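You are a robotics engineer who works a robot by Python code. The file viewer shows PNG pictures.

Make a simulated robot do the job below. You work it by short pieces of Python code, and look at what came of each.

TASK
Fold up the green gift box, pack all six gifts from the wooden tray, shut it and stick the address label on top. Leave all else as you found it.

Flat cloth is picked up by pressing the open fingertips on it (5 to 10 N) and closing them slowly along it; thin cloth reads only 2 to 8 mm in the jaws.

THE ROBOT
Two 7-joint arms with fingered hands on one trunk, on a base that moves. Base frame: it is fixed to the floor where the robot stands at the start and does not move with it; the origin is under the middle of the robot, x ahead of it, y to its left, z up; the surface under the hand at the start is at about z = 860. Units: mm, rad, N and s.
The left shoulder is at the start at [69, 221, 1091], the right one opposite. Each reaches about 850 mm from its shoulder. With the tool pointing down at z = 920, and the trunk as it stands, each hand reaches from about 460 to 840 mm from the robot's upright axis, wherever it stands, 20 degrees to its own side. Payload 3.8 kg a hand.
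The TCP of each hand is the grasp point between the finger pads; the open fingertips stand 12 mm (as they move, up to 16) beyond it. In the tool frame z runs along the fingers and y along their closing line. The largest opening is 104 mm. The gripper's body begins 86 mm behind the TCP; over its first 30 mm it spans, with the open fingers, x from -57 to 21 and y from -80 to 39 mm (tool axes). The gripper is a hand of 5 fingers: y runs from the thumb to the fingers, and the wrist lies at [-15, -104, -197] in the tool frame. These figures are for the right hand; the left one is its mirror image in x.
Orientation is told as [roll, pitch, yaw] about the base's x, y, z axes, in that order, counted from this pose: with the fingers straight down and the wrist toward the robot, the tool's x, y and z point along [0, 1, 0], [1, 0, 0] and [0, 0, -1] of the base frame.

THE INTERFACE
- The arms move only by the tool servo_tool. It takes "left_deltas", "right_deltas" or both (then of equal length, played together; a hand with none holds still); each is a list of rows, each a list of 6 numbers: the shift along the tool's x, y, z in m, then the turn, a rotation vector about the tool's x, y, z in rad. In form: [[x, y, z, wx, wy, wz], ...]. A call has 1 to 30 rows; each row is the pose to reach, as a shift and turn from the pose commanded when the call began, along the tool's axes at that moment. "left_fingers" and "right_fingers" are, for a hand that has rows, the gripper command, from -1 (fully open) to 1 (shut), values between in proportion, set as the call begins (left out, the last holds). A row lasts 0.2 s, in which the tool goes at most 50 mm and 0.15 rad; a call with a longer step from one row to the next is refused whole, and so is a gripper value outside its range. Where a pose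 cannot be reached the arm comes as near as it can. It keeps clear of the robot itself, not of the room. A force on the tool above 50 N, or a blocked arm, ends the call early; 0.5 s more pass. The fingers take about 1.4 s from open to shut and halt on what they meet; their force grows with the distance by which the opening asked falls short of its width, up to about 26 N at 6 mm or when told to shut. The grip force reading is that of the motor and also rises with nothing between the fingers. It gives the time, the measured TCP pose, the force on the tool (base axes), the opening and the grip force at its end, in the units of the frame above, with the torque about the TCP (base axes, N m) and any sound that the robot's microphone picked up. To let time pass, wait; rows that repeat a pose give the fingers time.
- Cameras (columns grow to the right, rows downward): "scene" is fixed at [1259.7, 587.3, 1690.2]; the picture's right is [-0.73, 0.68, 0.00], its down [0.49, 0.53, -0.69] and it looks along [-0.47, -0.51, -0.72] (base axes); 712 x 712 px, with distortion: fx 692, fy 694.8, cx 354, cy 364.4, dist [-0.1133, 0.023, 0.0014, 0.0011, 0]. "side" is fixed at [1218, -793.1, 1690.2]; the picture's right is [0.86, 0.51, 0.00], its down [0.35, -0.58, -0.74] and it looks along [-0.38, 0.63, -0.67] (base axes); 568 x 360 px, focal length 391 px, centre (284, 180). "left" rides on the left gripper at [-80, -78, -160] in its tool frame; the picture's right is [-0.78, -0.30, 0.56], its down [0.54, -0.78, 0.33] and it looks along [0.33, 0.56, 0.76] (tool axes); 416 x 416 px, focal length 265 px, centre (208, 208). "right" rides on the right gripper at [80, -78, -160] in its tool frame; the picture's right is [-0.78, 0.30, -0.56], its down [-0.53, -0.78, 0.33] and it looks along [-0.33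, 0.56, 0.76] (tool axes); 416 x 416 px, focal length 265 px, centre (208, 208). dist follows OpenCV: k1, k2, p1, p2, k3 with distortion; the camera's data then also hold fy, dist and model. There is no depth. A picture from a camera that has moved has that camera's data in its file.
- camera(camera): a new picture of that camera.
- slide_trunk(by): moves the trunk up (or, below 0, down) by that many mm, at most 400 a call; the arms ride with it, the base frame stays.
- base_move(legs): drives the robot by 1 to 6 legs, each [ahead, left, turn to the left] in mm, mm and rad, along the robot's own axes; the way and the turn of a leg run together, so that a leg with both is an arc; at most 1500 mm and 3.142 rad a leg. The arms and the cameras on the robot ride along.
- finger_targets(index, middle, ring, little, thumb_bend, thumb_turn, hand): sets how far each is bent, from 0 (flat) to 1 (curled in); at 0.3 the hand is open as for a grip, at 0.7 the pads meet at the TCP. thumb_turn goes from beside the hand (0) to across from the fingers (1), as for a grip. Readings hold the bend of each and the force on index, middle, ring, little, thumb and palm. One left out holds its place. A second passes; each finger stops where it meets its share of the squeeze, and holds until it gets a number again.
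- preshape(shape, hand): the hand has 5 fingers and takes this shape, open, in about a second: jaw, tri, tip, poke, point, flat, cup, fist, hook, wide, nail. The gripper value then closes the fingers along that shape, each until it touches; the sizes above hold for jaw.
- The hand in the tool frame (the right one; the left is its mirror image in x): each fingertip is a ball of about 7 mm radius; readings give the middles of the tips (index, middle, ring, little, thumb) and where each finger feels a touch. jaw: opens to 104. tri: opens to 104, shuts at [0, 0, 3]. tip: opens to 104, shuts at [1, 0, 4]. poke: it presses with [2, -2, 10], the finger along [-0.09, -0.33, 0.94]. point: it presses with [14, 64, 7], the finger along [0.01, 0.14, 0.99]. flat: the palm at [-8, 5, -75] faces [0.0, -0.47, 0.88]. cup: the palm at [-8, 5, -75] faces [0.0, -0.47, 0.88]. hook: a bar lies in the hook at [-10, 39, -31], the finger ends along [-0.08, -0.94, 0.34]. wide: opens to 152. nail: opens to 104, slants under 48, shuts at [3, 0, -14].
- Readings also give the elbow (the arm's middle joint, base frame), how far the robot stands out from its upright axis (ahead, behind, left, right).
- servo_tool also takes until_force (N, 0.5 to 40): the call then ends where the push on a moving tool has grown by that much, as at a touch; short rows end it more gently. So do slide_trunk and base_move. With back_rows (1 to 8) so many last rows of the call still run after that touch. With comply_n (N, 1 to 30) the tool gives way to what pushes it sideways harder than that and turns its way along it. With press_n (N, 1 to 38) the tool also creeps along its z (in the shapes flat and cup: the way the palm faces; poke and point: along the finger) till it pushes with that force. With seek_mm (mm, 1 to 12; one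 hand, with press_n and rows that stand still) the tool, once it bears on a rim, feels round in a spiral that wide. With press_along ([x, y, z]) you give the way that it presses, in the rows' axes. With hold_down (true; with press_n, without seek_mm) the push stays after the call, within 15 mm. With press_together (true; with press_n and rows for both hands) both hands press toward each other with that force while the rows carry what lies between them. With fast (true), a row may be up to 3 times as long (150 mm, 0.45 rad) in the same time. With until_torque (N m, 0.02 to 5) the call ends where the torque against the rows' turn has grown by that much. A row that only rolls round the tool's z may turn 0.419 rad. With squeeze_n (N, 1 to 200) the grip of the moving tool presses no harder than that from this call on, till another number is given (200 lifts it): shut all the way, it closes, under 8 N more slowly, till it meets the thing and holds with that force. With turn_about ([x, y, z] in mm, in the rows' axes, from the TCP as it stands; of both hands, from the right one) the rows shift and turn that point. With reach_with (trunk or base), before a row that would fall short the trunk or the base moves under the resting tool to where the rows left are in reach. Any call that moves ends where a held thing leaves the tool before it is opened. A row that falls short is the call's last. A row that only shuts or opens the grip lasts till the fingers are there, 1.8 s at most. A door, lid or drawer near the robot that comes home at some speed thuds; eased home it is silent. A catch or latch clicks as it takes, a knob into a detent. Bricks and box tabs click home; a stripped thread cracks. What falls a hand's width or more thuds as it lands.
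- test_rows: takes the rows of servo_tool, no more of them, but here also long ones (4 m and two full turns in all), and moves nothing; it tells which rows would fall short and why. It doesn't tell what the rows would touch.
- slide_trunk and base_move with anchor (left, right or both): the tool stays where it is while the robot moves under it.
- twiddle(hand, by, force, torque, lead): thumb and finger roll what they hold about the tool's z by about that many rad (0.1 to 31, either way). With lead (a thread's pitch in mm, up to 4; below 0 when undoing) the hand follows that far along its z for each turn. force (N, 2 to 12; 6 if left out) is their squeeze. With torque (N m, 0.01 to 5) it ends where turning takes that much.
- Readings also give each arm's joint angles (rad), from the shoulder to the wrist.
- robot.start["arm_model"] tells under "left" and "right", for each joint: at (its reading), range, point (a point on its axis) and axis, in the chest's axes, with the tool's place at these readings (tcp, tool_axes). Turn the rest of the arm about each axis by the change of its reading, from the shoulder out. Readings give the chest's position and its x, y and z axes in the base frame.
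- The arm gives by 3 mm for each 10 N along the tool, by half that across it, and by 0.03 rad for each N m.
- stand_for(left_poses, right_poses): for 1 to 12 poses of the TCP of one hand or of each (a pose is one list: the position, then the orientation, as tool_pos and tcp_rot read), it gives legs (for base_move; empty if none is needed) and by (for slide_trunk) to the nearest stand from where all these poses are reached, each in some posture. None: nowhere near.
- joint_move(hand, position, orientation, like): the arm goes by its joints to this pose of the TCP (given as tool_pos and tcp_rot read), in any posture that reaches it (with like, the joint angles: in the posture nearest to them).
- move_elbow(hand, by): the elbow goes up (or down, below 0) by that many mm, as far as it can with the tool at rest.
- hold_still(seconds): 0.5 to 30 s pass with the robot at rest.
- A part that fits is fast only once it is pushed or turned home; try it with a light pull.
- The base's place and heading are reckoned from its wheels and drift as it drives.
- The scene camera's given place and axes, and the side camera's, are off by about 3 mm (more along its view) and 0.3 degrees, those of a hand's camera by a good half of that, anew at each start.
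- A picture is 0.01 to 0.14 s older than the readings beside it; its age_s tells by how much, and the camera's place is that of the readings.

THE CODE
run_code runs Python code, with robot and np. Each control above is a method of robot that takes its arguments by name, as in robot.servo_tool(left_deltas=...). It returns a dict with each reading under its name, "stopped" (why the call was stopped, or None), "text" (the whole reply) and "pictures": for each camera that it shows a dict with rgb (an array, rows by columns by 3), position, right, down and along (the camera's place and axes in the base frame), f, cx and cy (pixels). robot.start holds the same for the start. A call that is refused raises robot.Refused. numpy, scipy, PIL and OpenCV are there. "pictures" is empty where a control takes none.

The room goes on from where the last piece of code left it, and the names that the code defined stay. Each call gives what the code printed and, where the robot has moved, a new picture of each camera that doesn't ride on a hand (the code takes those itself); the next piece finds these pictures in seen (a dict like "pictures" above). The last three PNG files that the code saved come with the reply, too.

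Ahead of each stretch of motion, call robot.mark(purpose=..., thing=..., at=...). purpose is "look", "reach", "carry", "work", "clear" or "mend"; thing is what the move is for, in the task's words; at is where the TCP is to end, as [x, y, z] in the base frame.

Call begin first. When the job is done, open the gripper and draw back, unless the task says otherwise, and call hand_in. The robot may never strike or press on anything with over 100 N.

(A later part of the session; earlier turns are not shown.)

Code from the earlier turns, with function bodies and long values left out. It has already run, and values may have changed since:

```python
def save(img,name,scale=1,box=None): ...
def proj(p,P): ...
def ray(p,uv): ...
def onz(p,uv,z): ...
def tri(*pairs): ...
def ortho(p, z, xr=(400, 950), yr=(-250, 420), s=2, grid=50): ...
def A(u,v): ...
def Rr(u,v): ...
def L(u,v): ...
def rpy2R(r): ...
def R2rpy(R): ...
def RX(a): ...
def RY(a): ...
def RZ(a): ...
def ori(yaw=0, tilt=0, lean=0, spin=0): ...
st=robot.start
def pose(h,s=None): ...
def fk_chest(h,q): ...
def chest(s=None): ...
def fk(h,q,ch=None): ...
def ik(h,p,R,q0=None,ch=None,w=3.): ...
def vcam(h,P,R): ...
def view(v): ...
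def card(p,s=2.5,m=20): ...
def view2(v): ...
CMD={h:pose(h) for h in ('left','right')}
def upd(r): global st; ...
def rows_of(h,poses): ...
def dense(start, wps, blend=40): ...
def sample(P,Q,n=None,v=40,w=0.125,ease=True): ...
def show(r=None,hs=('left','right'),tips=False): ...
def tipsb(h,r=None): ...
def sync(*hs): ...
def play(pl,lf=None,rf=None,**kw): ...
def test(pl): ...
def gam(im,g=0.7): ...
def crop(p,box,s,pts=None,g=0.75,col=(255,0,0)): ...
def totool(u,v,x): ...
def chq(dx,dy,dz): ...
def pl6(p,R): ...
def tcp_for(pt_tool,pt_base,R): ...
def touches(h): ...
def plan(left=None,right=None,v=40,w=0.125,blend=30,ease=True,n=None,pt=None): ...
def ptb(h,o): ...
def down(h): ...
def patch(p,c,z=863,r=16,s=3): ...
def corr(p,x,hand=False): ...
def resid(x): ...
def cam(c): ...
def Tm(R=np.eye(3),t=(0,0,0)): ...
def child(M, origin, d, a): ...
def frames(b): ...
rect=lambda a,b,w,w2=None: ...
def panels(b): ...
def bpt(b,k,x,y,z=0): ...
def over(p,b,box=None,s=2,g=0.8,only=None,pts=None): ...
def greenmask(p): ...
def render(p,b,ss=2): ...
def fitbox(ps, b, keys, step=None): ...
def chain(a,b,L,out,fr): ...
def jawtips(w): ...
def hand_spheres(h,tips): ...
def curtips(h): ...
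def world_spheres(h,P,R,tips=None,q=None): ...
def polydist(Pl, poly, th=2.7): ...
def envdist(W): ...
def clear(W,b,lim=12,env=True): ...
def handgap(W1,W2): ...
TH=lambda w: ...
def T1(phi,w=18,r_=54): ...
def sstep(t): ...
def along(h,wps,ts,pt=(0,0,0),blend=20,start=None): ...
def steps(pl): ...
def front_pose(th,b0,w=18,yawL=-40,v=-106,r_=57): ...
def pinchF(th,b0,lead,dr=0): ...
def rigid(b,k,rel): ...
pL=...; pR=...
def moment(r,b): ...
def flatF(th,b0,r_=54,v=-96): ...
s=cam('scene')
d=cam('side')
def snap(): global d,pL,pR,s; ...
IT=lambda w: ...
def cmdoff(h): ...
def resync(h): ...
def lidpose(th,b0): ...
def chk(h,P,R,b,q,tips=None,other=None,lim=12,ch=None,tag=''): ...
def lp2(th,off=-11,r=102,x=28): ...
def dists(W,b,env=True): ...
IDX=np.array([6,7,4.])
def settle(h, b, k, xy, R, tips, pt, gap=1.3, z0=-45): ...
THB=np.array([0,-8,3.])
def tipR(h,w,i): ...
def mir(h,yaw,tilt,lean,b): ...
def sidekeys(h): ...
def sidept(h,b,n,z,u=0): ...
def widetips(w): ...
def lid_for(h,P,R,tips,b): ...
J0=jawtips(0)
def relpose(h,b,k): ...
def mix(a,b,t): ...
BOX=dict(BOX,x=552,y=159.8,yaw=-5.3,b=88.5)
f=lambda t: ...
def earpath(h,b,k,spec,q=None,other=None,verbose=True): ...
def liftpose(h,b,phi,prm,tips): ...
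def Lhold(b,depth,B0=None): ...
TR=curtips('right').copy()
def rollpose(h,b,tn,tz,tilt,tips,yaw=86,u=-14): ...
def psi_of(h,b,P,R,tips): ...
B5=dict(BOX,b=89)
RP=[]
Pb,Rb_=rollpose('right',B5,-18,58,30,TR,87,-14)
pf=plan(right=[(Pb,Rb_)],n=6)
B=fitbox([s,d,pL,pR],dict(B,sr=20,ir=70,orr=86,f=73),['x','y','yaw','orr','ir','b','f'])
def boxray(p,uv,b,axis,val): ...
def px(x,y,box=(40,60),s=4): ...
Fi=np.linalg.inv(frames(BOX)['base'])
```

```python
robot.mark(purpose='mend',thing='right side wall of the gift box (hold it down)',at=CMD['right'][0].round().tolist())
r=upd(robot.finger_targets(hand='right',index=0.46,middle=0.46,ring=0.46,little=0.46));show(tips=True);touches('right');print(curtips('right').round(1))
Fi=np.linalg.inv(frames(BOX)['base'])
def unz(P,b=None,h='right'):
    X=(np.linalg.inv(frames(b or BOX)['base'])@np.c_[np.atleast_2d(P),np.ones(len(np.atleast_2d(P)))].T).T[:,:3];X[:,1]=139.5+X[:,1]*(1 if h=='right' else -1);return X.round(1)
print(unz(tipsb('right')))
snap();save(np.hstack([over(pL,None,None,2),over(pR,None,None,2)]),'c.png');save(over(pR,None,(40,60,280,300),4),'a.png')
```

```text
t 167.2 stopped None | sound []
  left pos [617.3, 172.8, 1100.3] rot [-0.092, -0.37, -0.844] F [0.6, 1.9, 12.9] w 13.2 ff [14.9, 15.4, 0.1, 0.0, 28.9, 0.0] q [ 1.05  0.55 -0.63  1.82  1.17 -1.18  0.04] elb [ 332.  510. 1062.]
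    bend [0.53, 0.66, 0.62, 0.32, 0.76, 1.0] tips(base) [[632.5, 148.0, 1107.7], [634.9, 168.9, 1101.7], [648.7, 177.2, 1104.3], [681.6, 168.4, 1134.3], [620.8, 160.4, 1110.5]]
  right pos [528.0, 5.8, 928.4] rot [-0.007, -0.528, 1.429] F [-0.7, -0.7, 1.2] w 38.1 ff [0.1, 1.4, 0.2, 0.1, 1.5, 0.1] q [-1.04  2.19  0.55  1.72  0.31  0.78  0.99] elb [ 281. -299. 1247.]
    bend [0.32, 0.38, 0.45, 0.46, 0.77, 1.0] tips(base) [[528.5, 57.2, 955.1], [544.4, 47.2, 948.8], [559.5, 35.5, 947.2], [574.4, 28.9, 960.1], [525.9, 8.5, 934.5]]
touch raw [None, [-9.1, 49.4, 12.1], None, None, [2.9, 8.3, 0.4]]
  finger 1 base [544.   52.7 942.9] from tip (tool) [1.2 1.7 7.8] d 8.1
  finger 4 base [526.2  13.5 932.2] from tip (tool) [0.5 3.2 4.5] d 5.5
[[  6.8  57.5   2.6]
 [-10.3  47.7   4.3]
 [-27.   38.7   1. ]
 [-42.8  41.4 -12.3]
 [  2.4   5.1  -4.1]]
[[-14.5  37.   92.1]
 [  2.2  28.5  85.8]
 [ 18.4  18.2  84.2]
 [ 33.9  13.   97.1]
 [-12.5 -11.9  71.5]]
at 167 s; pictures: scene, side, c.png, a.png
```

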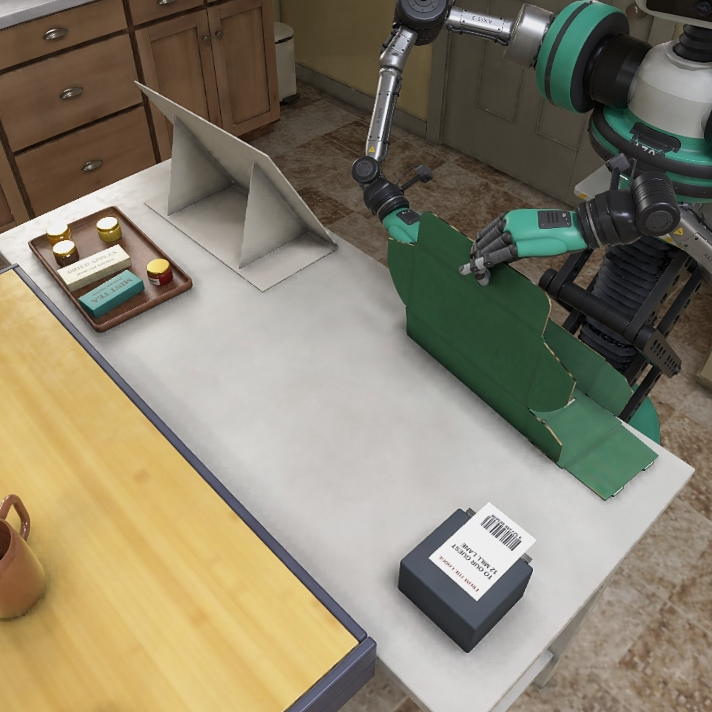

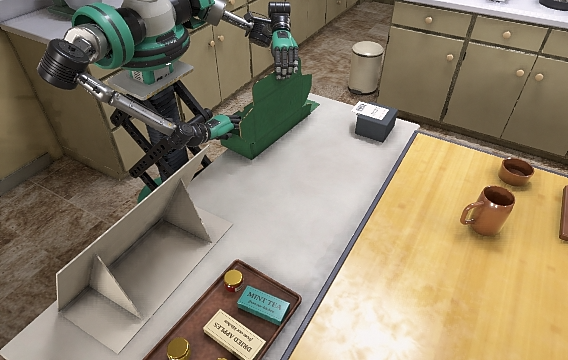

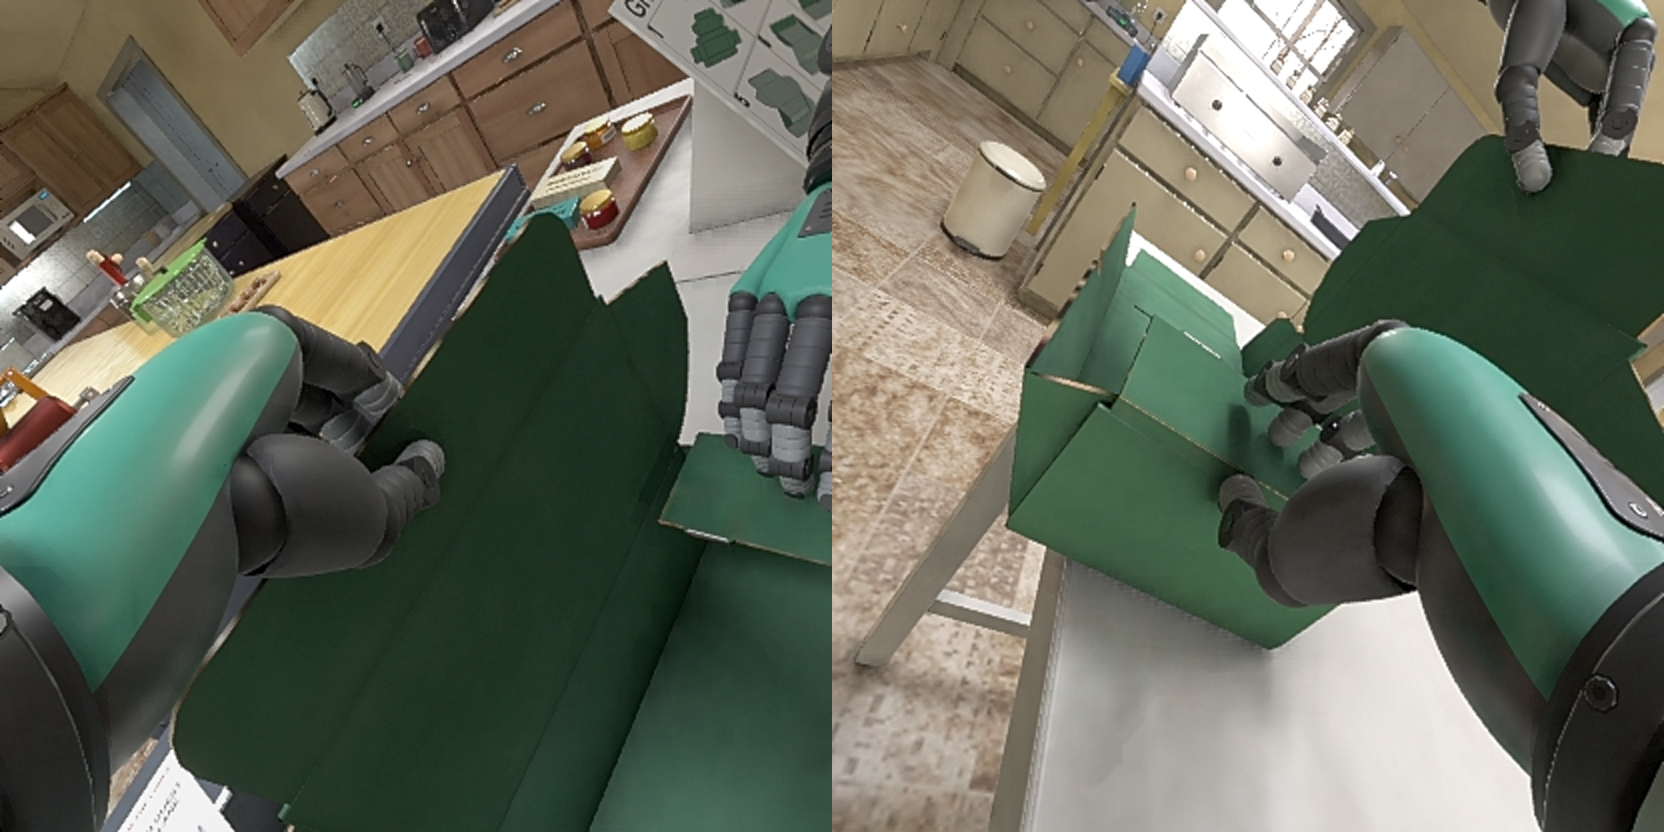

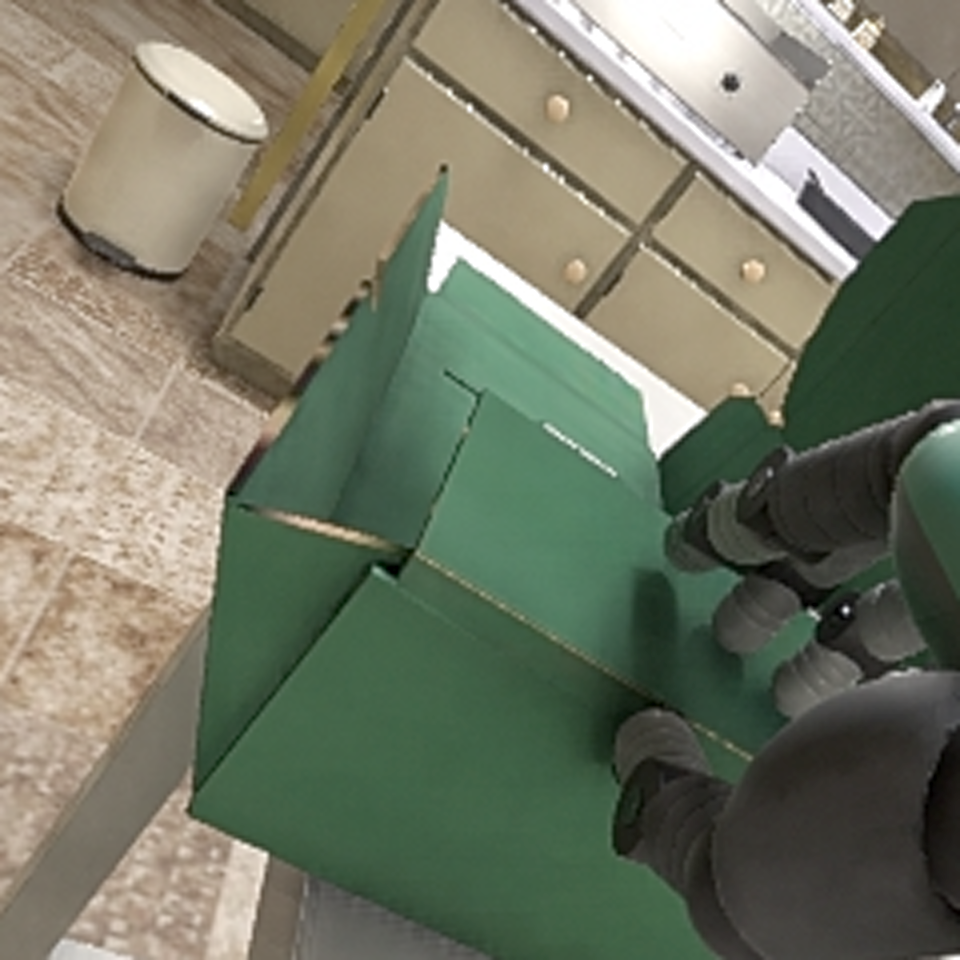

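```python
def nowtips(h):
    r=robot.test_rows(**{h+'_deltas':[[0]*6]});return np.array(eval(r['text'].split('(base frame):')[1].strip().split('\n')[0]))
print(unz(nowtips('right')))
snap();save(over(pR,None,(40,60,280,300),4),'a.png')
```

```text
[[-13.   36.8  91. ]
 [  4.8  29.5  84. ]
 [ 19.8  18.8  83. ]
 [ 35.4  13.3  96. ]
 [-10.5 -11.1  71. ]]
at 167 s; pictures: scene, side, a.png
```

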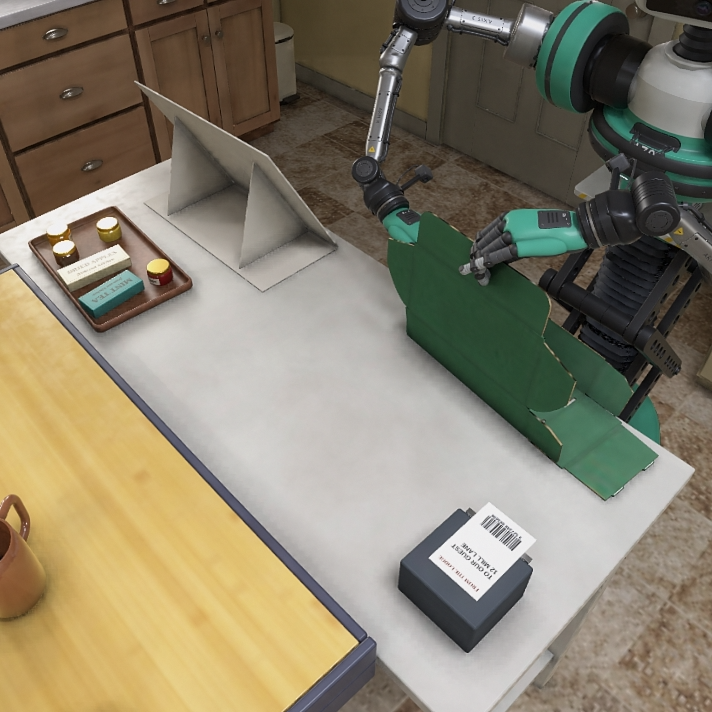

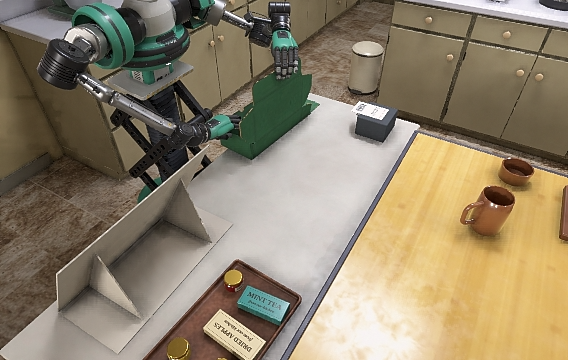

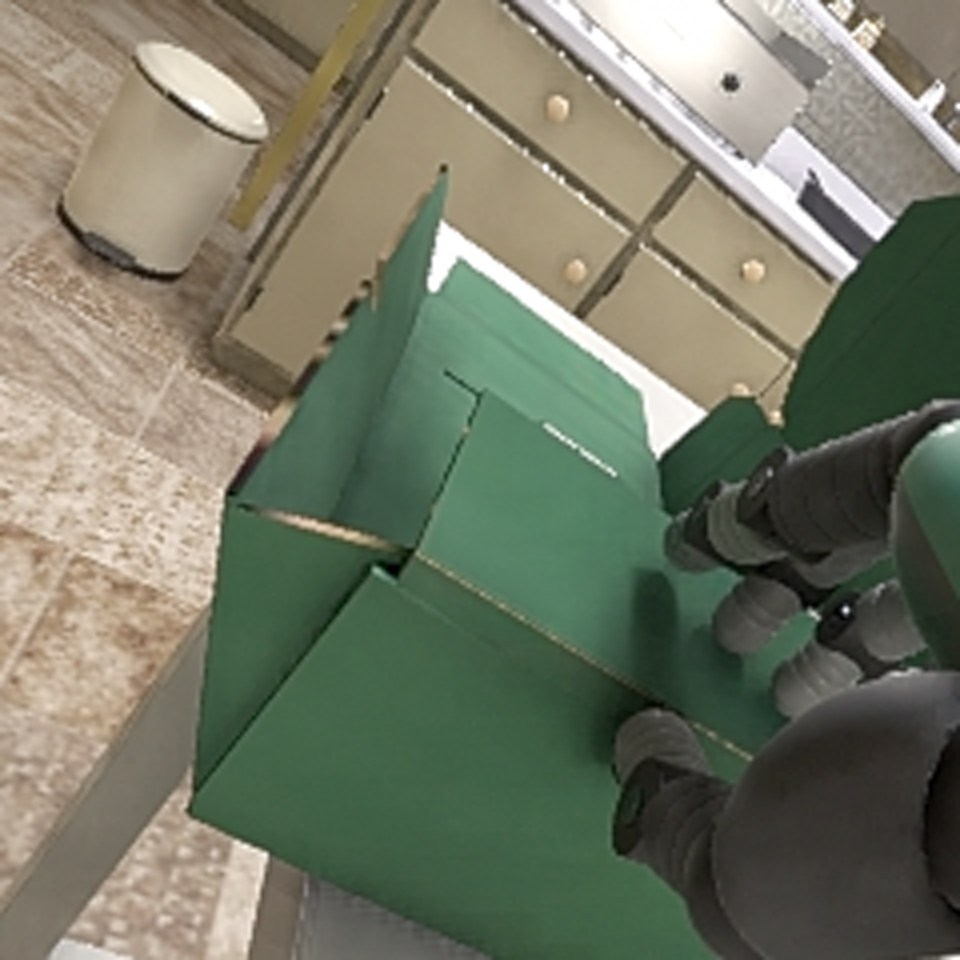

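```python
P,R=CMD['right'];pl={'right':[(P+[0,0,-3.5*(i+1)],R) for i in range(6)]}
r=play(pl,until_force=11);show(tips=True);touches('right');print(unz(tipsb('right')));print(resync('right'))
snap();save(over(pR,None,(40,60,280,300),4),'a.png');save(over(pL,None,(296,170,416,330),6),'b.png')
```

```text
t 168.6 stopped stopped in row 5 (right hand): the held thing left the tool; the commanded pose is now the measured one | sound []
  left pos [617.9, 172.6, 1100.9] rot [-0.093, -0.375, -0.843] F [-0.1, -0.3, 2.3] w 12.4 ff [14.7, 13.3, 0.0, 0.0, 27.7, 0.0] q [ 1.05  0.55 -0.63  1.82  1.17 -1.18  0.04] elb [ 333.  510. 1062.]
    bend [0.53, 0.66, 0.62, 0.32, 0.76, 1.0] tips(base) [[633.1, 147.8, 1108.5], [634.9, 169.5, 1101.4], [649.3, 177.0, 1104.9], [682.2, 168.4, 1135.0], [621.3, 160.2, 1110.2]]
  right pos [530.1, 8.5, 927.7] rot [-0.027, -0.555, 1.444] F [-1.0, 0.9, 7.3] w 44.7 ff [0.1, 0.1, 6.8, 0.0, 0.0, 0.0] q [-1.03  2.21  0.52  1.72  0.38  0.8   0.92] elb [ 287. -296. 1245.]
    bend [0.33, 0.4, 0.48, 0.46, 0.73, 1.0] tips(base) [[529.8, 56.7, 952.9], [546.5, 48.1, 947.9], [561.5, 35.5, 946.8], [575.8, 31.0, 960.9], [529.2, 4.9, 923.6]]
touch raw [None, None, [-32.2, 37.2, 8.4], None, None]
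  finger 2 base [566.8  39.7 940.9] from tip (tool) [-4.5  1.   7.7] d 9.0
[[-13.2  36.5  89.9]
 [  4.2  29.5  84.9]
 [ 20.4  18.4  83.8]
 [ 35.   15.2  97.9]
 [ -8.9 -15.1  60.6]]
[ 1.1 -0.4 -4.6]
at 169 s; pictures: scene, side, a.png, b.png
```

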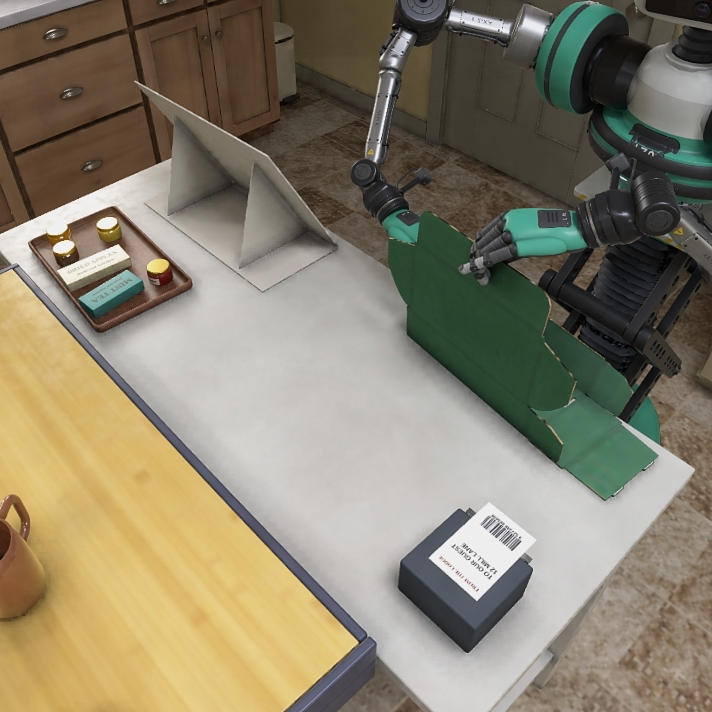

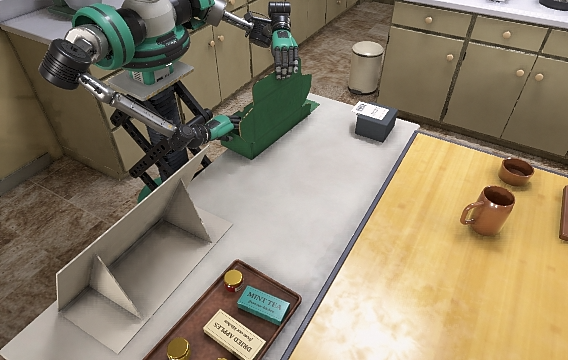

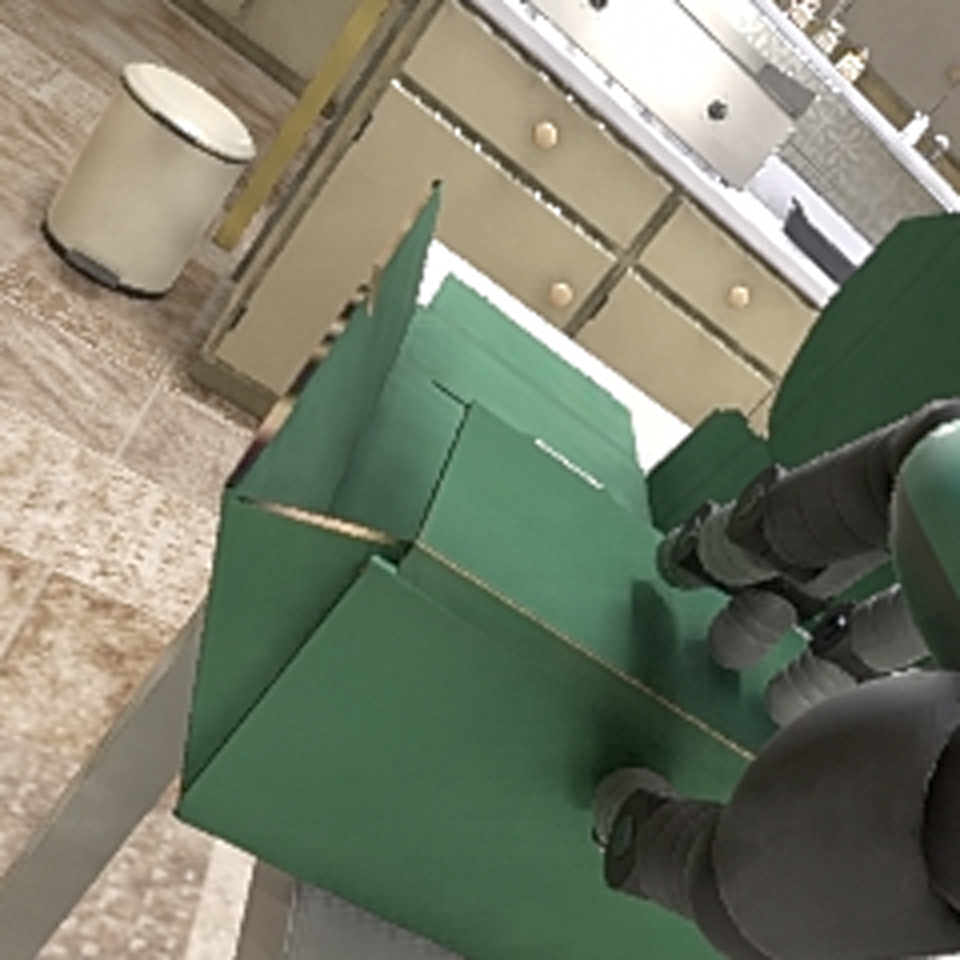

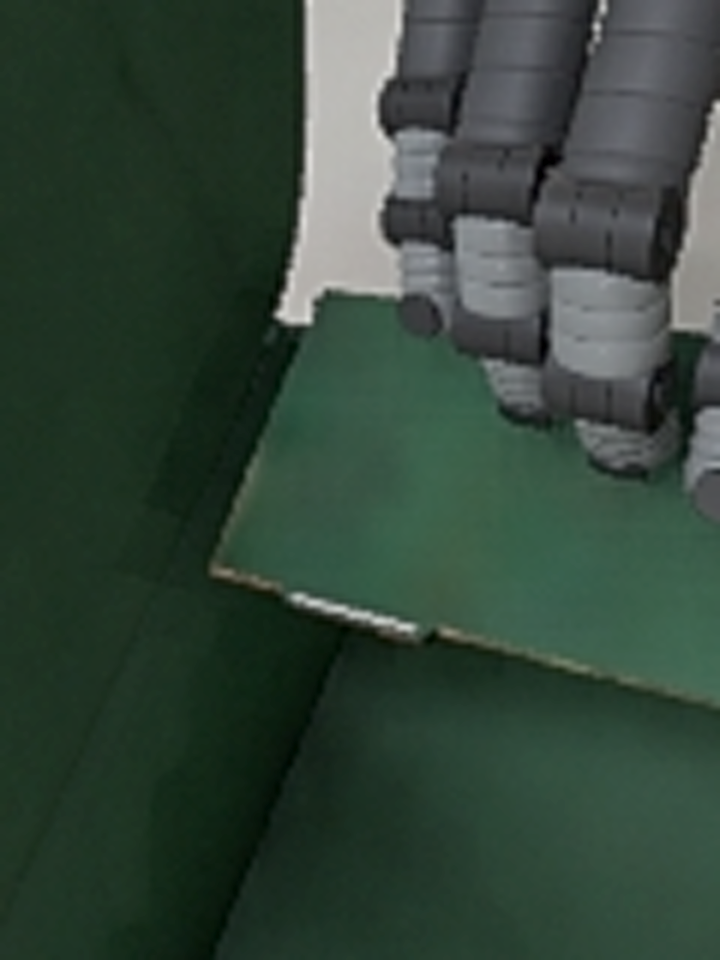

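```python
print(resync('left'));BOX.update(b=88.7,sr=8,ir=82,orr=89,fr=92,br=90)
relL=relpose('left',BOX,'tuck')
P,R=CMD['right'];n=7
Lp=[rigid(dict(BOX,b=88.7-14*sstep((i+1)/n)),'tuck',relL) for i in range(n)];Lp=[(p+[0,0,1.5],r_) for p,r_ in Lp]
pl={'left':Lp,'right':[(P+[0,0,-5.5*min(1,(i+1)/2)],R) for i in range(n)]};steps(pl)
robot.mark(purpose='mend',thing='lid of the gift box (lower it and let go)',at=Lp[-1][0].round().tolist())
r=play(pl);show()
if r['stopped'] is None:
    P,R=Lp[-1];F=frames(dict(BOX,b=70))['tuck']
    pl=plan(left=[(P-F[:3,2]*22,R),(P-F[:3,2]*34+F[:3,0]*10,R)],n=5);steps(pl)
    r=play(pl,lf=-0.15);show(tips=True);touches('left')
snap();B=fitbox([s,d,pL,pR],dict(BOX,b=68),['x','y','yaw','b','f'])
save(over(s,B,(150,60,712,520),2),'a.png');save(np.hstack([over(pL,B,None,2),over(pR,B,None,2)]),'c.png')
```

```text
[ 0.5 -0.4 -2. ]
left max step 12.3 0.052
right max step 2.8 0.0
t 170.9 stopped None | sound []
  left pos [674.9, 166.3, 1095.7] rot [-0.261, -0.185, -0.797] F [1.1, -1.1, 3.2] w 11.7 ff [15.1, 12.2, 0.0, 0.0, 27.6, 0.1] q [ 1.27  0.35 -0.68  1.32  1.29 -1.33 -0.06] elb [ 376.  455. 1101.]
  right pos [531.3, 9.1, 924.3] rot [-0.027, -0.564, 1.447] F [-1.1, 0.9, 12.1] w 43.2 ff [0.1, 7.5, 5.2, 0.0, 0.0, 0.1] q [-1.05  2.21  0.53  1.7   0.38  0.81  0.91] elb [ 287. -296. 1241.]
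left max step 11.1 0.0
t 173.1 stopped None | sound []
  left pos [710.1, 163.7, 1091.8] rot [-0.258, -0.186, -0.798] F [-0.1, 0.3, 0.0] w 62.4 ff [0.1, 0.0, 0.1, 0.0, 0.1, 0.0] q [ 1.34  0.27 -0.68  1.09  1.29 -1.3  -0.18] elb [ 388.  430. 1122.]
    bend [0.46, 0.47, 0.47, 0.3, 0.45, 0.99] tips(base) [[731.8, 132.0, 1096.6], [743.5, 142.8, 1091.9], [755.6, 154.6, 1093.2], [781.9, 156.6, 1109.7], [684.1, 189.1, 1081.9]]
  right pos [531.7, 8.2, 925.2] rot [-0.026, -0.563, 1.441] F [0.0, -1.2, 12.1] w 43.0 ff [0.0, 9.0, 2.6, 0.0, 0.1, 0.0] q [-1.05  2.21  0.53  1.7   0.38  0.8   0.91] elb [ 286. -297. 1239.]
    bend [0.33, 0.41, 0.46, 0.46, 0.75, 1.0] tips(base) [[531.7, 55.6, 950.2], [547.5, 47.2, 946.0], [563.3, 37.4, 945.0], [577.4, 30.3, 958.6], [532.1, 5.6, 921.3]]
touch raw [[-8.4, 25.6, 3.3], [8.1, 9.6, 2.2], None, None, [-2.2, 15.5, 1.6]]
  finger 0 base [ 721.4  139.3 1095.5] from tip (tool) [ -2.6 -12.5  -0.6] d 12.8
  finger 1 base [ 722.4  161.5 1089.5] from tip (tool) [ -2.7 -28.1  -2.2] d 28.3
  finger 4 base [ 719.   150.9 1093.7] from tip (tool) [-2.1 53.1 -1.5] d 53.2
{'x': 550.9, 'y': 158.6, 'yaw': -5.5, 'b': 69.8, 'f': 70.8} 8530
at 173 s; pictures: scene, side, a.png, c.png
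```

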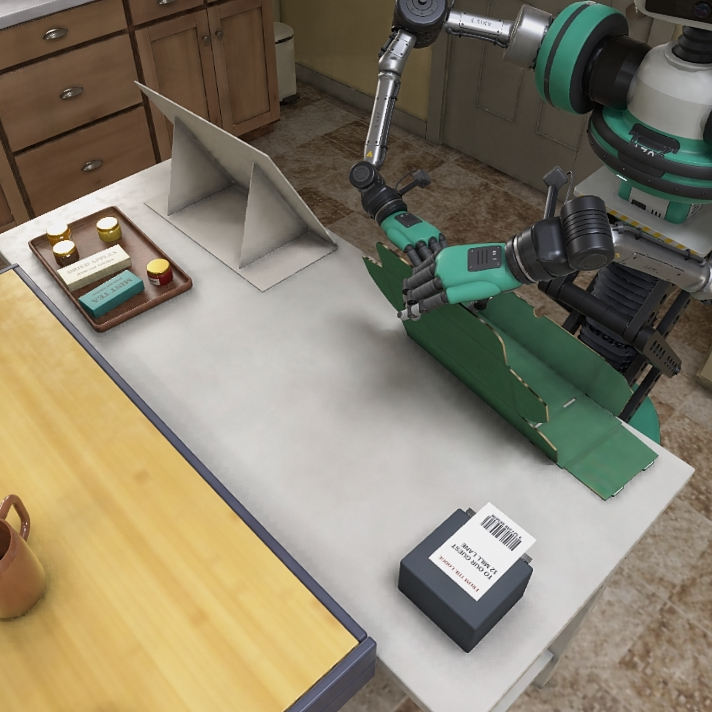

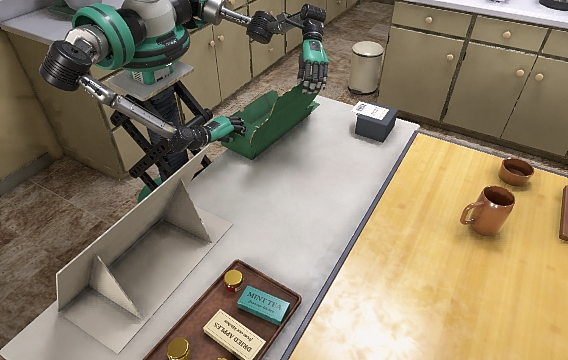

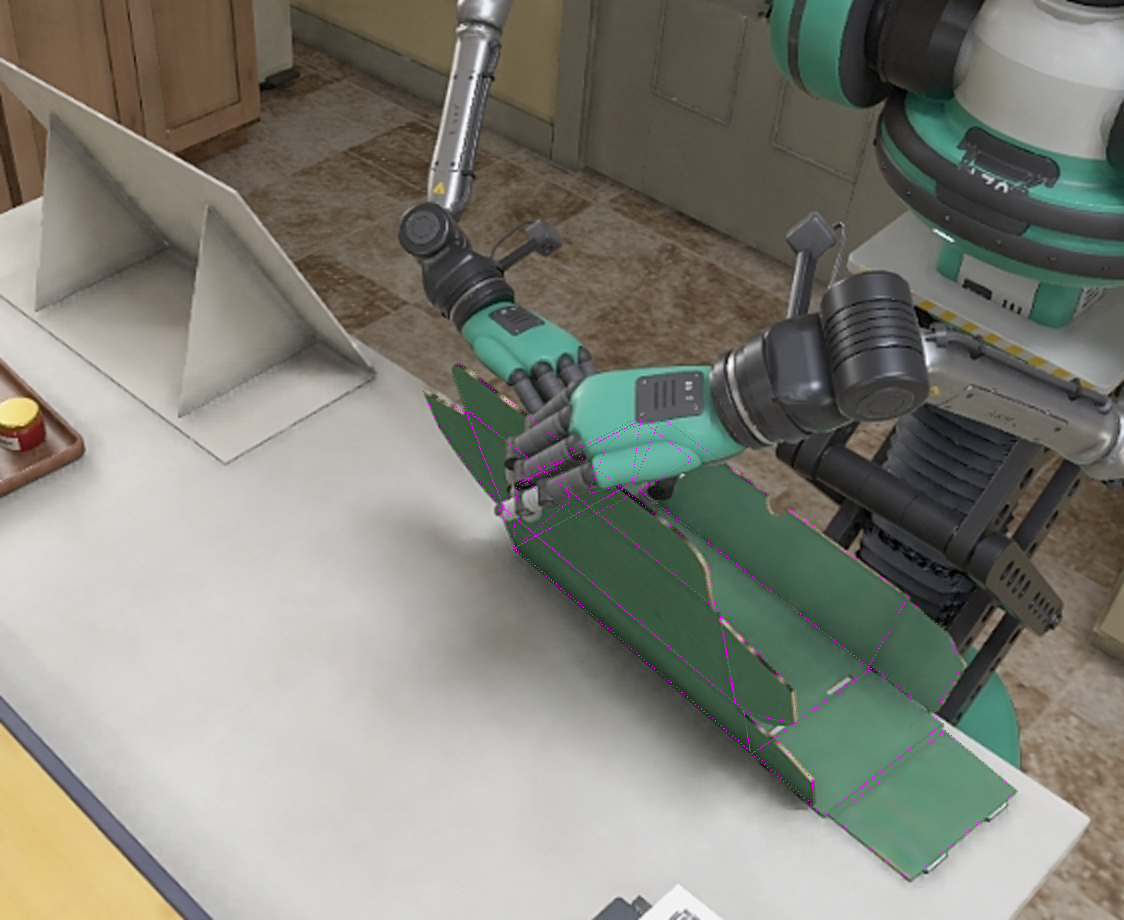

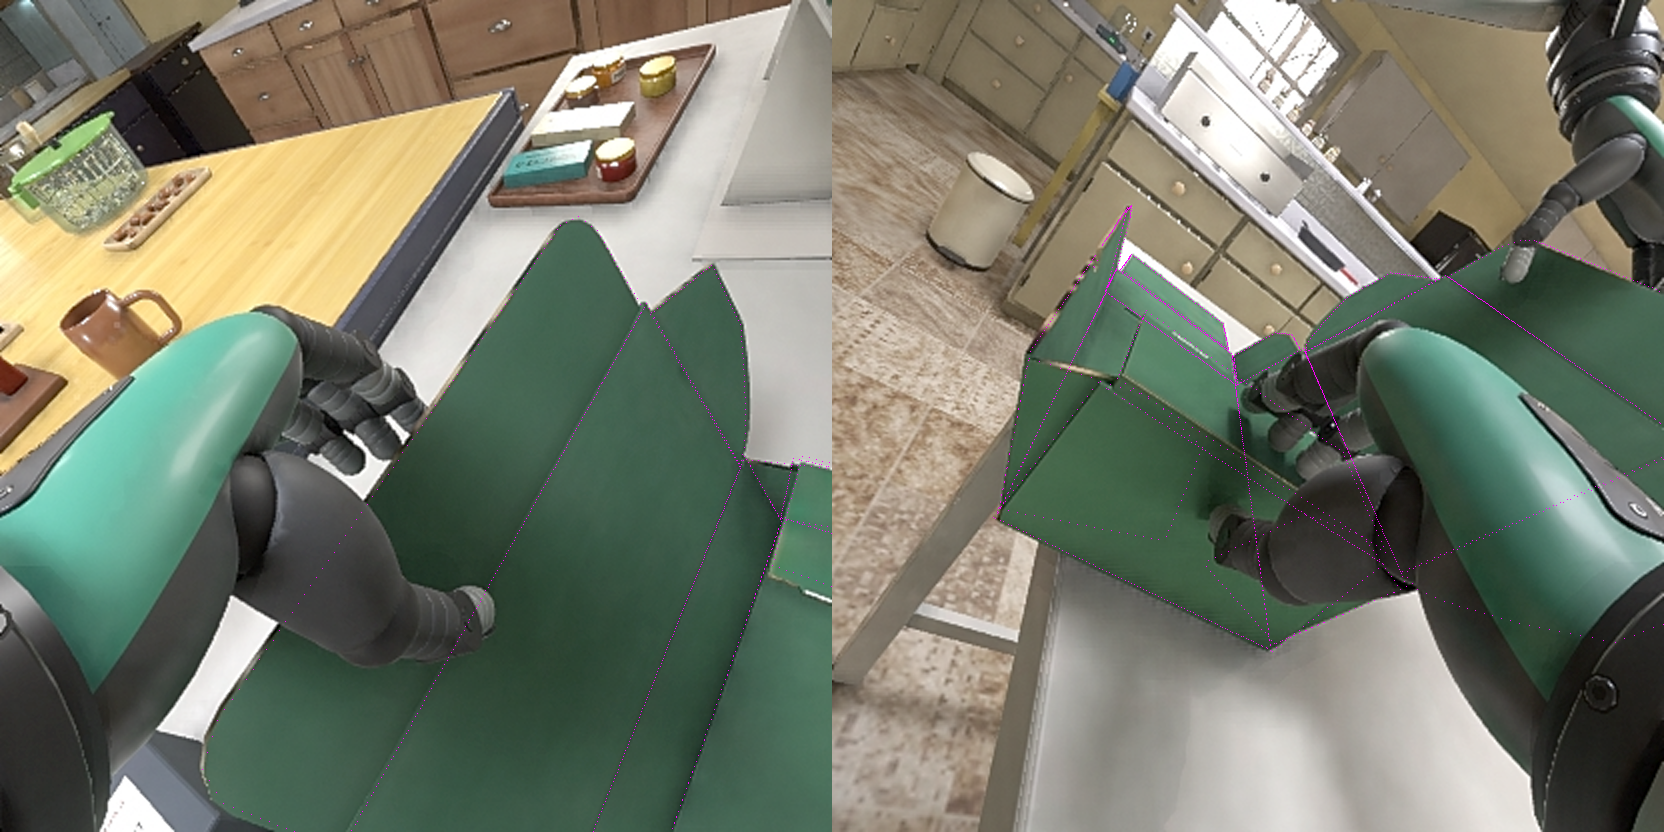

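```python
BOX.update(x=552,y=158.5,yaw=-5.4,b=70,f=70)
WR=world_spheres('right',*pose('right'),q=np.array(st['right_joint angles']))
specBL=[(0,(22,22,26),THB,(42,-24)),(20,(20,22,25),THB,(42,-24)),(45,(16,22,24),THB,(43,-24)),(70,(11,22,22),(THB+IDX)/2,(44,-24)),(90,(7,20,20),IDX,(48,-24)),(115,(2,18,20),IDX,(48,-24)),(141,(-4,18,20),IDX,(48,-24))]
q=np.array(st['left_joint angles']);EB=[]
for sp,bb in zip(specBL,(72,75,75,73,71,70,70)):
    EB+=earpath('left',dict(BOX,b=bb),'bl',[sp],q=q,other=WR)
R0e=EB[0][1];P,R=CMD['left'];F=frames(BOX)['tuck']
app=[(P+F[:3,0]*42+[0,10,0],R),(np.array([730,290,1140.]),ori(-38,14,-18)),(np.array([715,410,1060.]),ori(-30,20,-24)),(np.array([712,405,940.]),R0e),(EB[0][0]+[16,34,6],R0e),(EB[0][0]+[14,4,0],R0e)]
pa=plan(left=app,v=42,w=0.1,blend=22);steps(pa)
for i,(P,R) in enumerate(pa['left']):q=chk('left',P,R,BOX,q,jawtips(62) if i<5 else J0,WR,lim=25)
```

```text
0 thumb[ 67. -52.] [707. 324. 873.] ik 0.0 0.0 m 0.91 [ 0.64  0.53 -0.38  1.3   1.36 -0.8  -0.3 ] gap 294 | ring-table:-3 mid-table:0 lit-table:1 thumb-bl:1 thumb-table:1 idx-table:8
20 thumb[ 74. -49.] [673. 338. 886.] ik 0.0 0.0 m 0.96 [ 0.5   0.64 -0.33  1.53  1.29 -0.78 -0.16] gap 301 | thumb-bl:1 ring-table:10
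45 thumb[ 69. -39.] [638. 336. 895.] ik 0.0 0.0 m 0.73 [ 0.39  0.8  -0.38  1.76  1.15 -0.66  0.14] gap 285 | thumb-bl:1
70 thumb[ 61. -23.] [608. 321. 899.] ik 0.0 0.0 m 0.53 [ 0.26  0.82 -0.35  1.96  0.82 -0.67  0.46] gap 262 | thumb-bl:1 idx-bl:2
90 idx[ 48. -24.] [591. 310. 901.] ik 0.0 0.0 m 0.42 [ 0.2   0.74 -0.3   2.06  0.62 -0.81  0.58] gap 246 | idx-bl:1 thumb-bl:6
115 idx[ 48. -24.] [590. 288. 901.] ik 0.0 0.0 m 0.39 [ 0.32  0.8  -0.48  2.09  0.44 -0.87  0.87] gap 221 | idx-bl:1 thumb-bl:10
141 idx[ 48. -24.] [596. 266. 898.] ik 0.0 0.0 m 0.4 [ 0.34  0.67 -0.53  2.09  0.24 -0.99  0.99] gap 188 | idx-bl:1 mid-bl:6 thumb-bl:12
left max step 39.1 0.069
 [ 716.  167. 1109.] ik 0.0 0.0 m 0.62 [ 1.39  0.25 -0.67  1.03  1.3  -1.32 -0.2 ] gap 220 | thumb-tuck:13 idx-tuck:17
 [ 725.  186. 1132.] ik 0.0 0.0 m 0.63 [ 1.45  0.26 -0.65  0.97  1.31 -1.35 -0.22] gap 249 | thumb-tuck:15
 [ 727.  225. 1136.] ik 0.0 0.0 m 0.63 [ 1.41  0.34 -0.62  1.04  1.32 -1.35 -0.18] gap 277 | thumb-tuck:19
 [ 729.  264. 1138.] ik 0.0 0.0 m 0.62 [ 1.38  0.42 -0.58  1.09  1.33 -1.35 -0.15] gap 305 | 
 [ 728.  302. 1132.] ik 0.0 0.0 m 0.64 [ 1.32  0.5  -0.54  1.14  1.35 -1.34 -0.14] gap 330 | 
 [ 724.  334. 1110.] ik 0.0 0.0 m 0.68 [ 1.22  0.58 -0.48  1.21  1.37 -1.29 -0.14] gap 345 | 
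 [ 720.  367. 1089.] ik 0.0 0.0 m 0.73 [ 1.12  0.64 -0.43  1.25  1.41 -1.25 -0.16] gap 361 | 
 [ 716.  399. 1067.] ik 0.0 0.0 m 0.78 [ 1.02  0.7  -0.37  1.27  1.45 -1.2  -0.2 ] gap 380 | 
 [ 714.  409. 1030.] ik 0.0 0.0 m 0.85 [ 0.91  0.71 -0.33  1.29  1.47 -1.13 -0.23] gap 380 | 
 [713. 407. 991.] ik 0.0 0.0 m 0.92 [ 0.82  0.7  -0.32  1.29  1.48 -1.05 -0.27] gap 373 | 
 [712. 405. 952.] ik 0.0 0.0 m 0.99 [ 0.75  0.67 -0.3   1.28  1.48 -0.98 -0.33] gap 370 | 
 [716. 388. 918.] ik 0.0 0.0 m 0.99 [ 0.72  0.62 -0.32  1.24  1.47 -0.92 -0.37] gap 359 | 
 [721. 363. 888.] ik 0.0 0.0 m 0.93 [ 0.71  0.56 -0.35  1.2   1.45 -0.86 -0.4 ] gap 337 | ring-table:12 mid-table:15 thumb-table:15 lit-table:16 idx-table:23
 [722. 339. 875.] ik 0.0 0.0 m 0.9 [ 0.7   0.52 -0.38  1.2   1.41 -0.82 -0.38] gap 312 | ring-table:-1 mid-table:2 thumb-table:3 lit-table:4 idx-table:10 thumb-bl:19
 [721. 328. 873.] ik 0.0 0.0 m 0.88 [ 0.69  0.51 -0.4   1.22  1.38 -0.81 -0.35] gap 300 | ring-table:-3 mid-table:0 lit-table:1 thumb-table:1 idx-table:8 thumb-bl:14
at 173 s; pictures: none, as the robot has not moved
```

```python
specBL[0]=(0,(22,22,26),THB,(42,-44));specBL[1]=(20,(20,22,25),THB,(42,-33));specBL[2]=(45,(16,22,24),THB,(43,-25))
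q=np.array(st['left_joint angles']);EB=[]
for sp,bb in zip(specBL,(71,74,75,73,71,70,70)):
    EB+=earpath('left',dict(BOX,b=bb),'bl',[sp],q=q,other=WR)
R0e=EB[0][1];P,R=CMD['left']
app=[(P+F[:3,0]*42+[0,10,0],R),(np.array([728,290,1135.]),ori(-38,14,-18)),(np.array([715,400,1060.]),ori(-30,20,-24)),(np.array([712,395,945.]),R0e),(EB[0][0]+[14,30,6],R0e),(EB[0][0]+[10,2,0],R0e)]
pa=plan(left=app,v=44,w=0.1,blend=22);steps(pa)
for i,(P,R) in enumerate(pa['left']):
    if i>3:q=chk('left',P,R,BOX,q,jawtips(62) if i<5 else J0,WR,lim=25)
o0,o1=(26,26,14),(36,14,10)
f=lambda t:tuple(np.array(o0)*(1-t)+np.array(o1)*t)
specFL=[(0,f(0),IDX,(40,34)),(22,f(.1),IDX,(41,30)),(45,f(.25),IDX,(42,26)),(70,f(.45),IDX,(44,24)),(90,f(.6),IDX,(45,24)),(115,f(.8),(IDX+THB)/2,(44,24)),(142,f(1),THB,(42,24))]
EF=[]
for sp,ff in zip(specFL,(73,76,76,74,72,70,69)):EF+=earpath('left',dict(BOX,bl=74,f=ff),'fl',[sp],q=np.array([.3,1.2,-.6,2.2,.5,-.6,.8]),other=WR)
```

```text
0 thumb[ 59. -62.] [700. 324. 895.] ik 0.0 0.0 m 0.94 [ 0.63  0.57 -0.37  1.38  1.33 -0.83 -0.23] gap 299 | thumb-bl:1 palm-wl:11
20 thumb[ 68. -52.] [675. 337. 894.] ik 0.0 0.0 m 0.95 [ 0.52  0.65 -0.34  1.53  1.29 -0.79 -0.13] gap 300 | thumb-bl:1 palm-wl:11
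45 thumb[ 69. -40.] [638. 336. 896.] ik 0.0 0.0 m 0.73 [ 0.39  0.79 -0.37  1.76  1.15 -0.67  0.14] gap 285 | thumb-bl:1
70 thumb[ 61. -23.] [608. 321. 899.] ik 0.0 0.0 m 0.53 [ 0.26  0.82 -0.35  1.96  0.82 -0.67  0.46] gap 262 | thumb-bl:1 idx-bl:2
90 idx[ 48. -24.] [591. 310. 901.] ik 0.0 0.0 m 0.42 [ 0.2   0.74 -0.3   2.06  0.62 -0.81  0.58] gap 246 | idx-bl:1 thumb-bl:6
115 idx[ 48. -24.] [590. 288. 901.] ik 0.0 0.0 m 0.39 [ 0.32  0.8  -0.48  2.09  0.44 -0.87  0.87] gap 221 | idx-bl:1 thumb-bl:10
141 idx[ 48. -24.] [596. 266. 898.] ik 0.0 0.0 m 0.4 [ 0.34  0.67 -0.53  2.09  0.24 -0.99  0.99] gap 188 | idx-bl:1 mid-bl:6 thumb-bl:12
left max step 42.8 0.076
 [ 725.  315. 1118.] ik 0.0 0.0 m 0.67 [ 1.26  0.54 -0.51  1.19  1.36 -1.31 -0.13] gap 333 | 
 [ 721.  351. 1094.] ik 0.0 0.0 m 0.72 [ 1.14  0.62 -0.45  1.26  1.39 -1.26 -0.14] gap 350 | 
 [ 717.  386. 1069.] ik 0.0 0.0 m 0.78 [ 1.03  0.68 -0.38  1.29  1.43 -1.2  -0.17] gap 370 | 
 [ 714.  399. 1031.] ik 0.0 0.0 m 0.86 [ 0.91  0.7  -0.34  1.31  1.45 -1.12 -0.21] gap 371 | 
 [713. 397. 988.] ik 0.0 0.0 m 0.94 [ 0.81  0.69 -0.32  1.32  1.46 -1.04 -0.25] gap 364 | 
 [712. 391. 946.] ik 0.0 0.0 m 1.02 [ 0.73  0.66 -0.32  1.3   1.46 -0.96 -0.3 ] gap 358 | 
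 [714. 364. 913.] ik 0.0 0.0 m 0.98 [ 0.7   0.6  -0.35  1.29  1.43 -0.89 -0.32] gap 338 | 
 [712. 339. 898.] ik 0.0 0.0 m 0.94 [ 0.68  0.57 -0.38  1.31  1.38 -0.84 -0.28] gap 314 | thumb-bl:16 ring-table:22
 [710. 326. 895.] ik 0.0 0.0 m 0.93 [ 0.67  0.56 -0.39  1.33  1.35 -0.82 -0.25] gap 302 | thumb-bl:10 palm-wl:17 ring-table:20 mid-table:22 thumb-table:23 lit-table:24
0 mid[57. 63.] [444. 355. 882.] ik 0.0 0.0 m 0.15 [ 0.57  1.68 -1.22  2.33 -1.23 -0.19  2.66] gap 293 | mid-fl:1 ring-fl:2
22 mid[66. 52.] [475. 363. 888.] ik 0.0 0.0 m 0.24 [-0.1   1.69 -0.47  2.25  1.8   0.13 -0.28] gap 293 | mid-fl:1
45 mid[69. 39.] [505. 354. 892.] ik 0.0 0.0 m 0.32 [ 0.31  1.5  -0.72  2.17  1.33 -0.14  0.12] gap 279 | mid-fl:1 idx-fl:5
70 idx[56. 55.] [524. 336. 896.] ik 0.0 0.0 m 0.37 [ 0.31  1.33 -0.6   2.12  1.35 -0.37  0.04] gap 259 | idx-fl:1 mid-fl:6
90 idx[52. 38.] [529. 319. 900.] ik 0.0 0.0 m 0.38 [ 0.37  1.24 -0.6   2.11  1.29 -0.5   0.06] gap 240 | idx-fl:1 mid-fl:10
115 idx[51. 24.] [532. 295. 904.] ik 0.0 0.0 m 0.38 [ 0.46  1.14 -0.64  2.1   1.23 -0.64  0.09] gap 215 | idx-fl:1 thumb-fl:8 lit-bl:12
142 thumb[31. 45.] [524. 270. 903.] ik 0.0 0.0 m 0.37 [ 0.53  1.07 -0.69  2.11  1.15 -0.74  0.13] gap 188 | thumb-fl:1 idx-fl:3
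at 173 s; pictures: none, as the robot has not moved
```

```python
import inspect, time
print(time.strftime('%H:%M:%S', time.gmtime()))
s,d,pL,pR = snap()
print(BOX)
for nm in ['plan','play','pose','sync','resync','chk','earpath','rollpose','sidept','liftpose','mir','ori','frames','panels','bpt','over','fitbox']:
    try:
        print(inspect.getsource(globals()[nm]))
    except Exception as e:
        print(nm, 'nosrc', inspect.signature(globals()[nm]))
save(over(s,BOX) if False else s['rgb'],'a.png')
```

```text
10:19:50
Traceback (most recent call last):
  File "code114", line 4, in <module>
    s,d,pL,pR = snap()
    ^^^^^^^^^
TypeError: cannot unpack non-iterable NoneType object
at 173 s; pictures: none, as the robot has not moved
```

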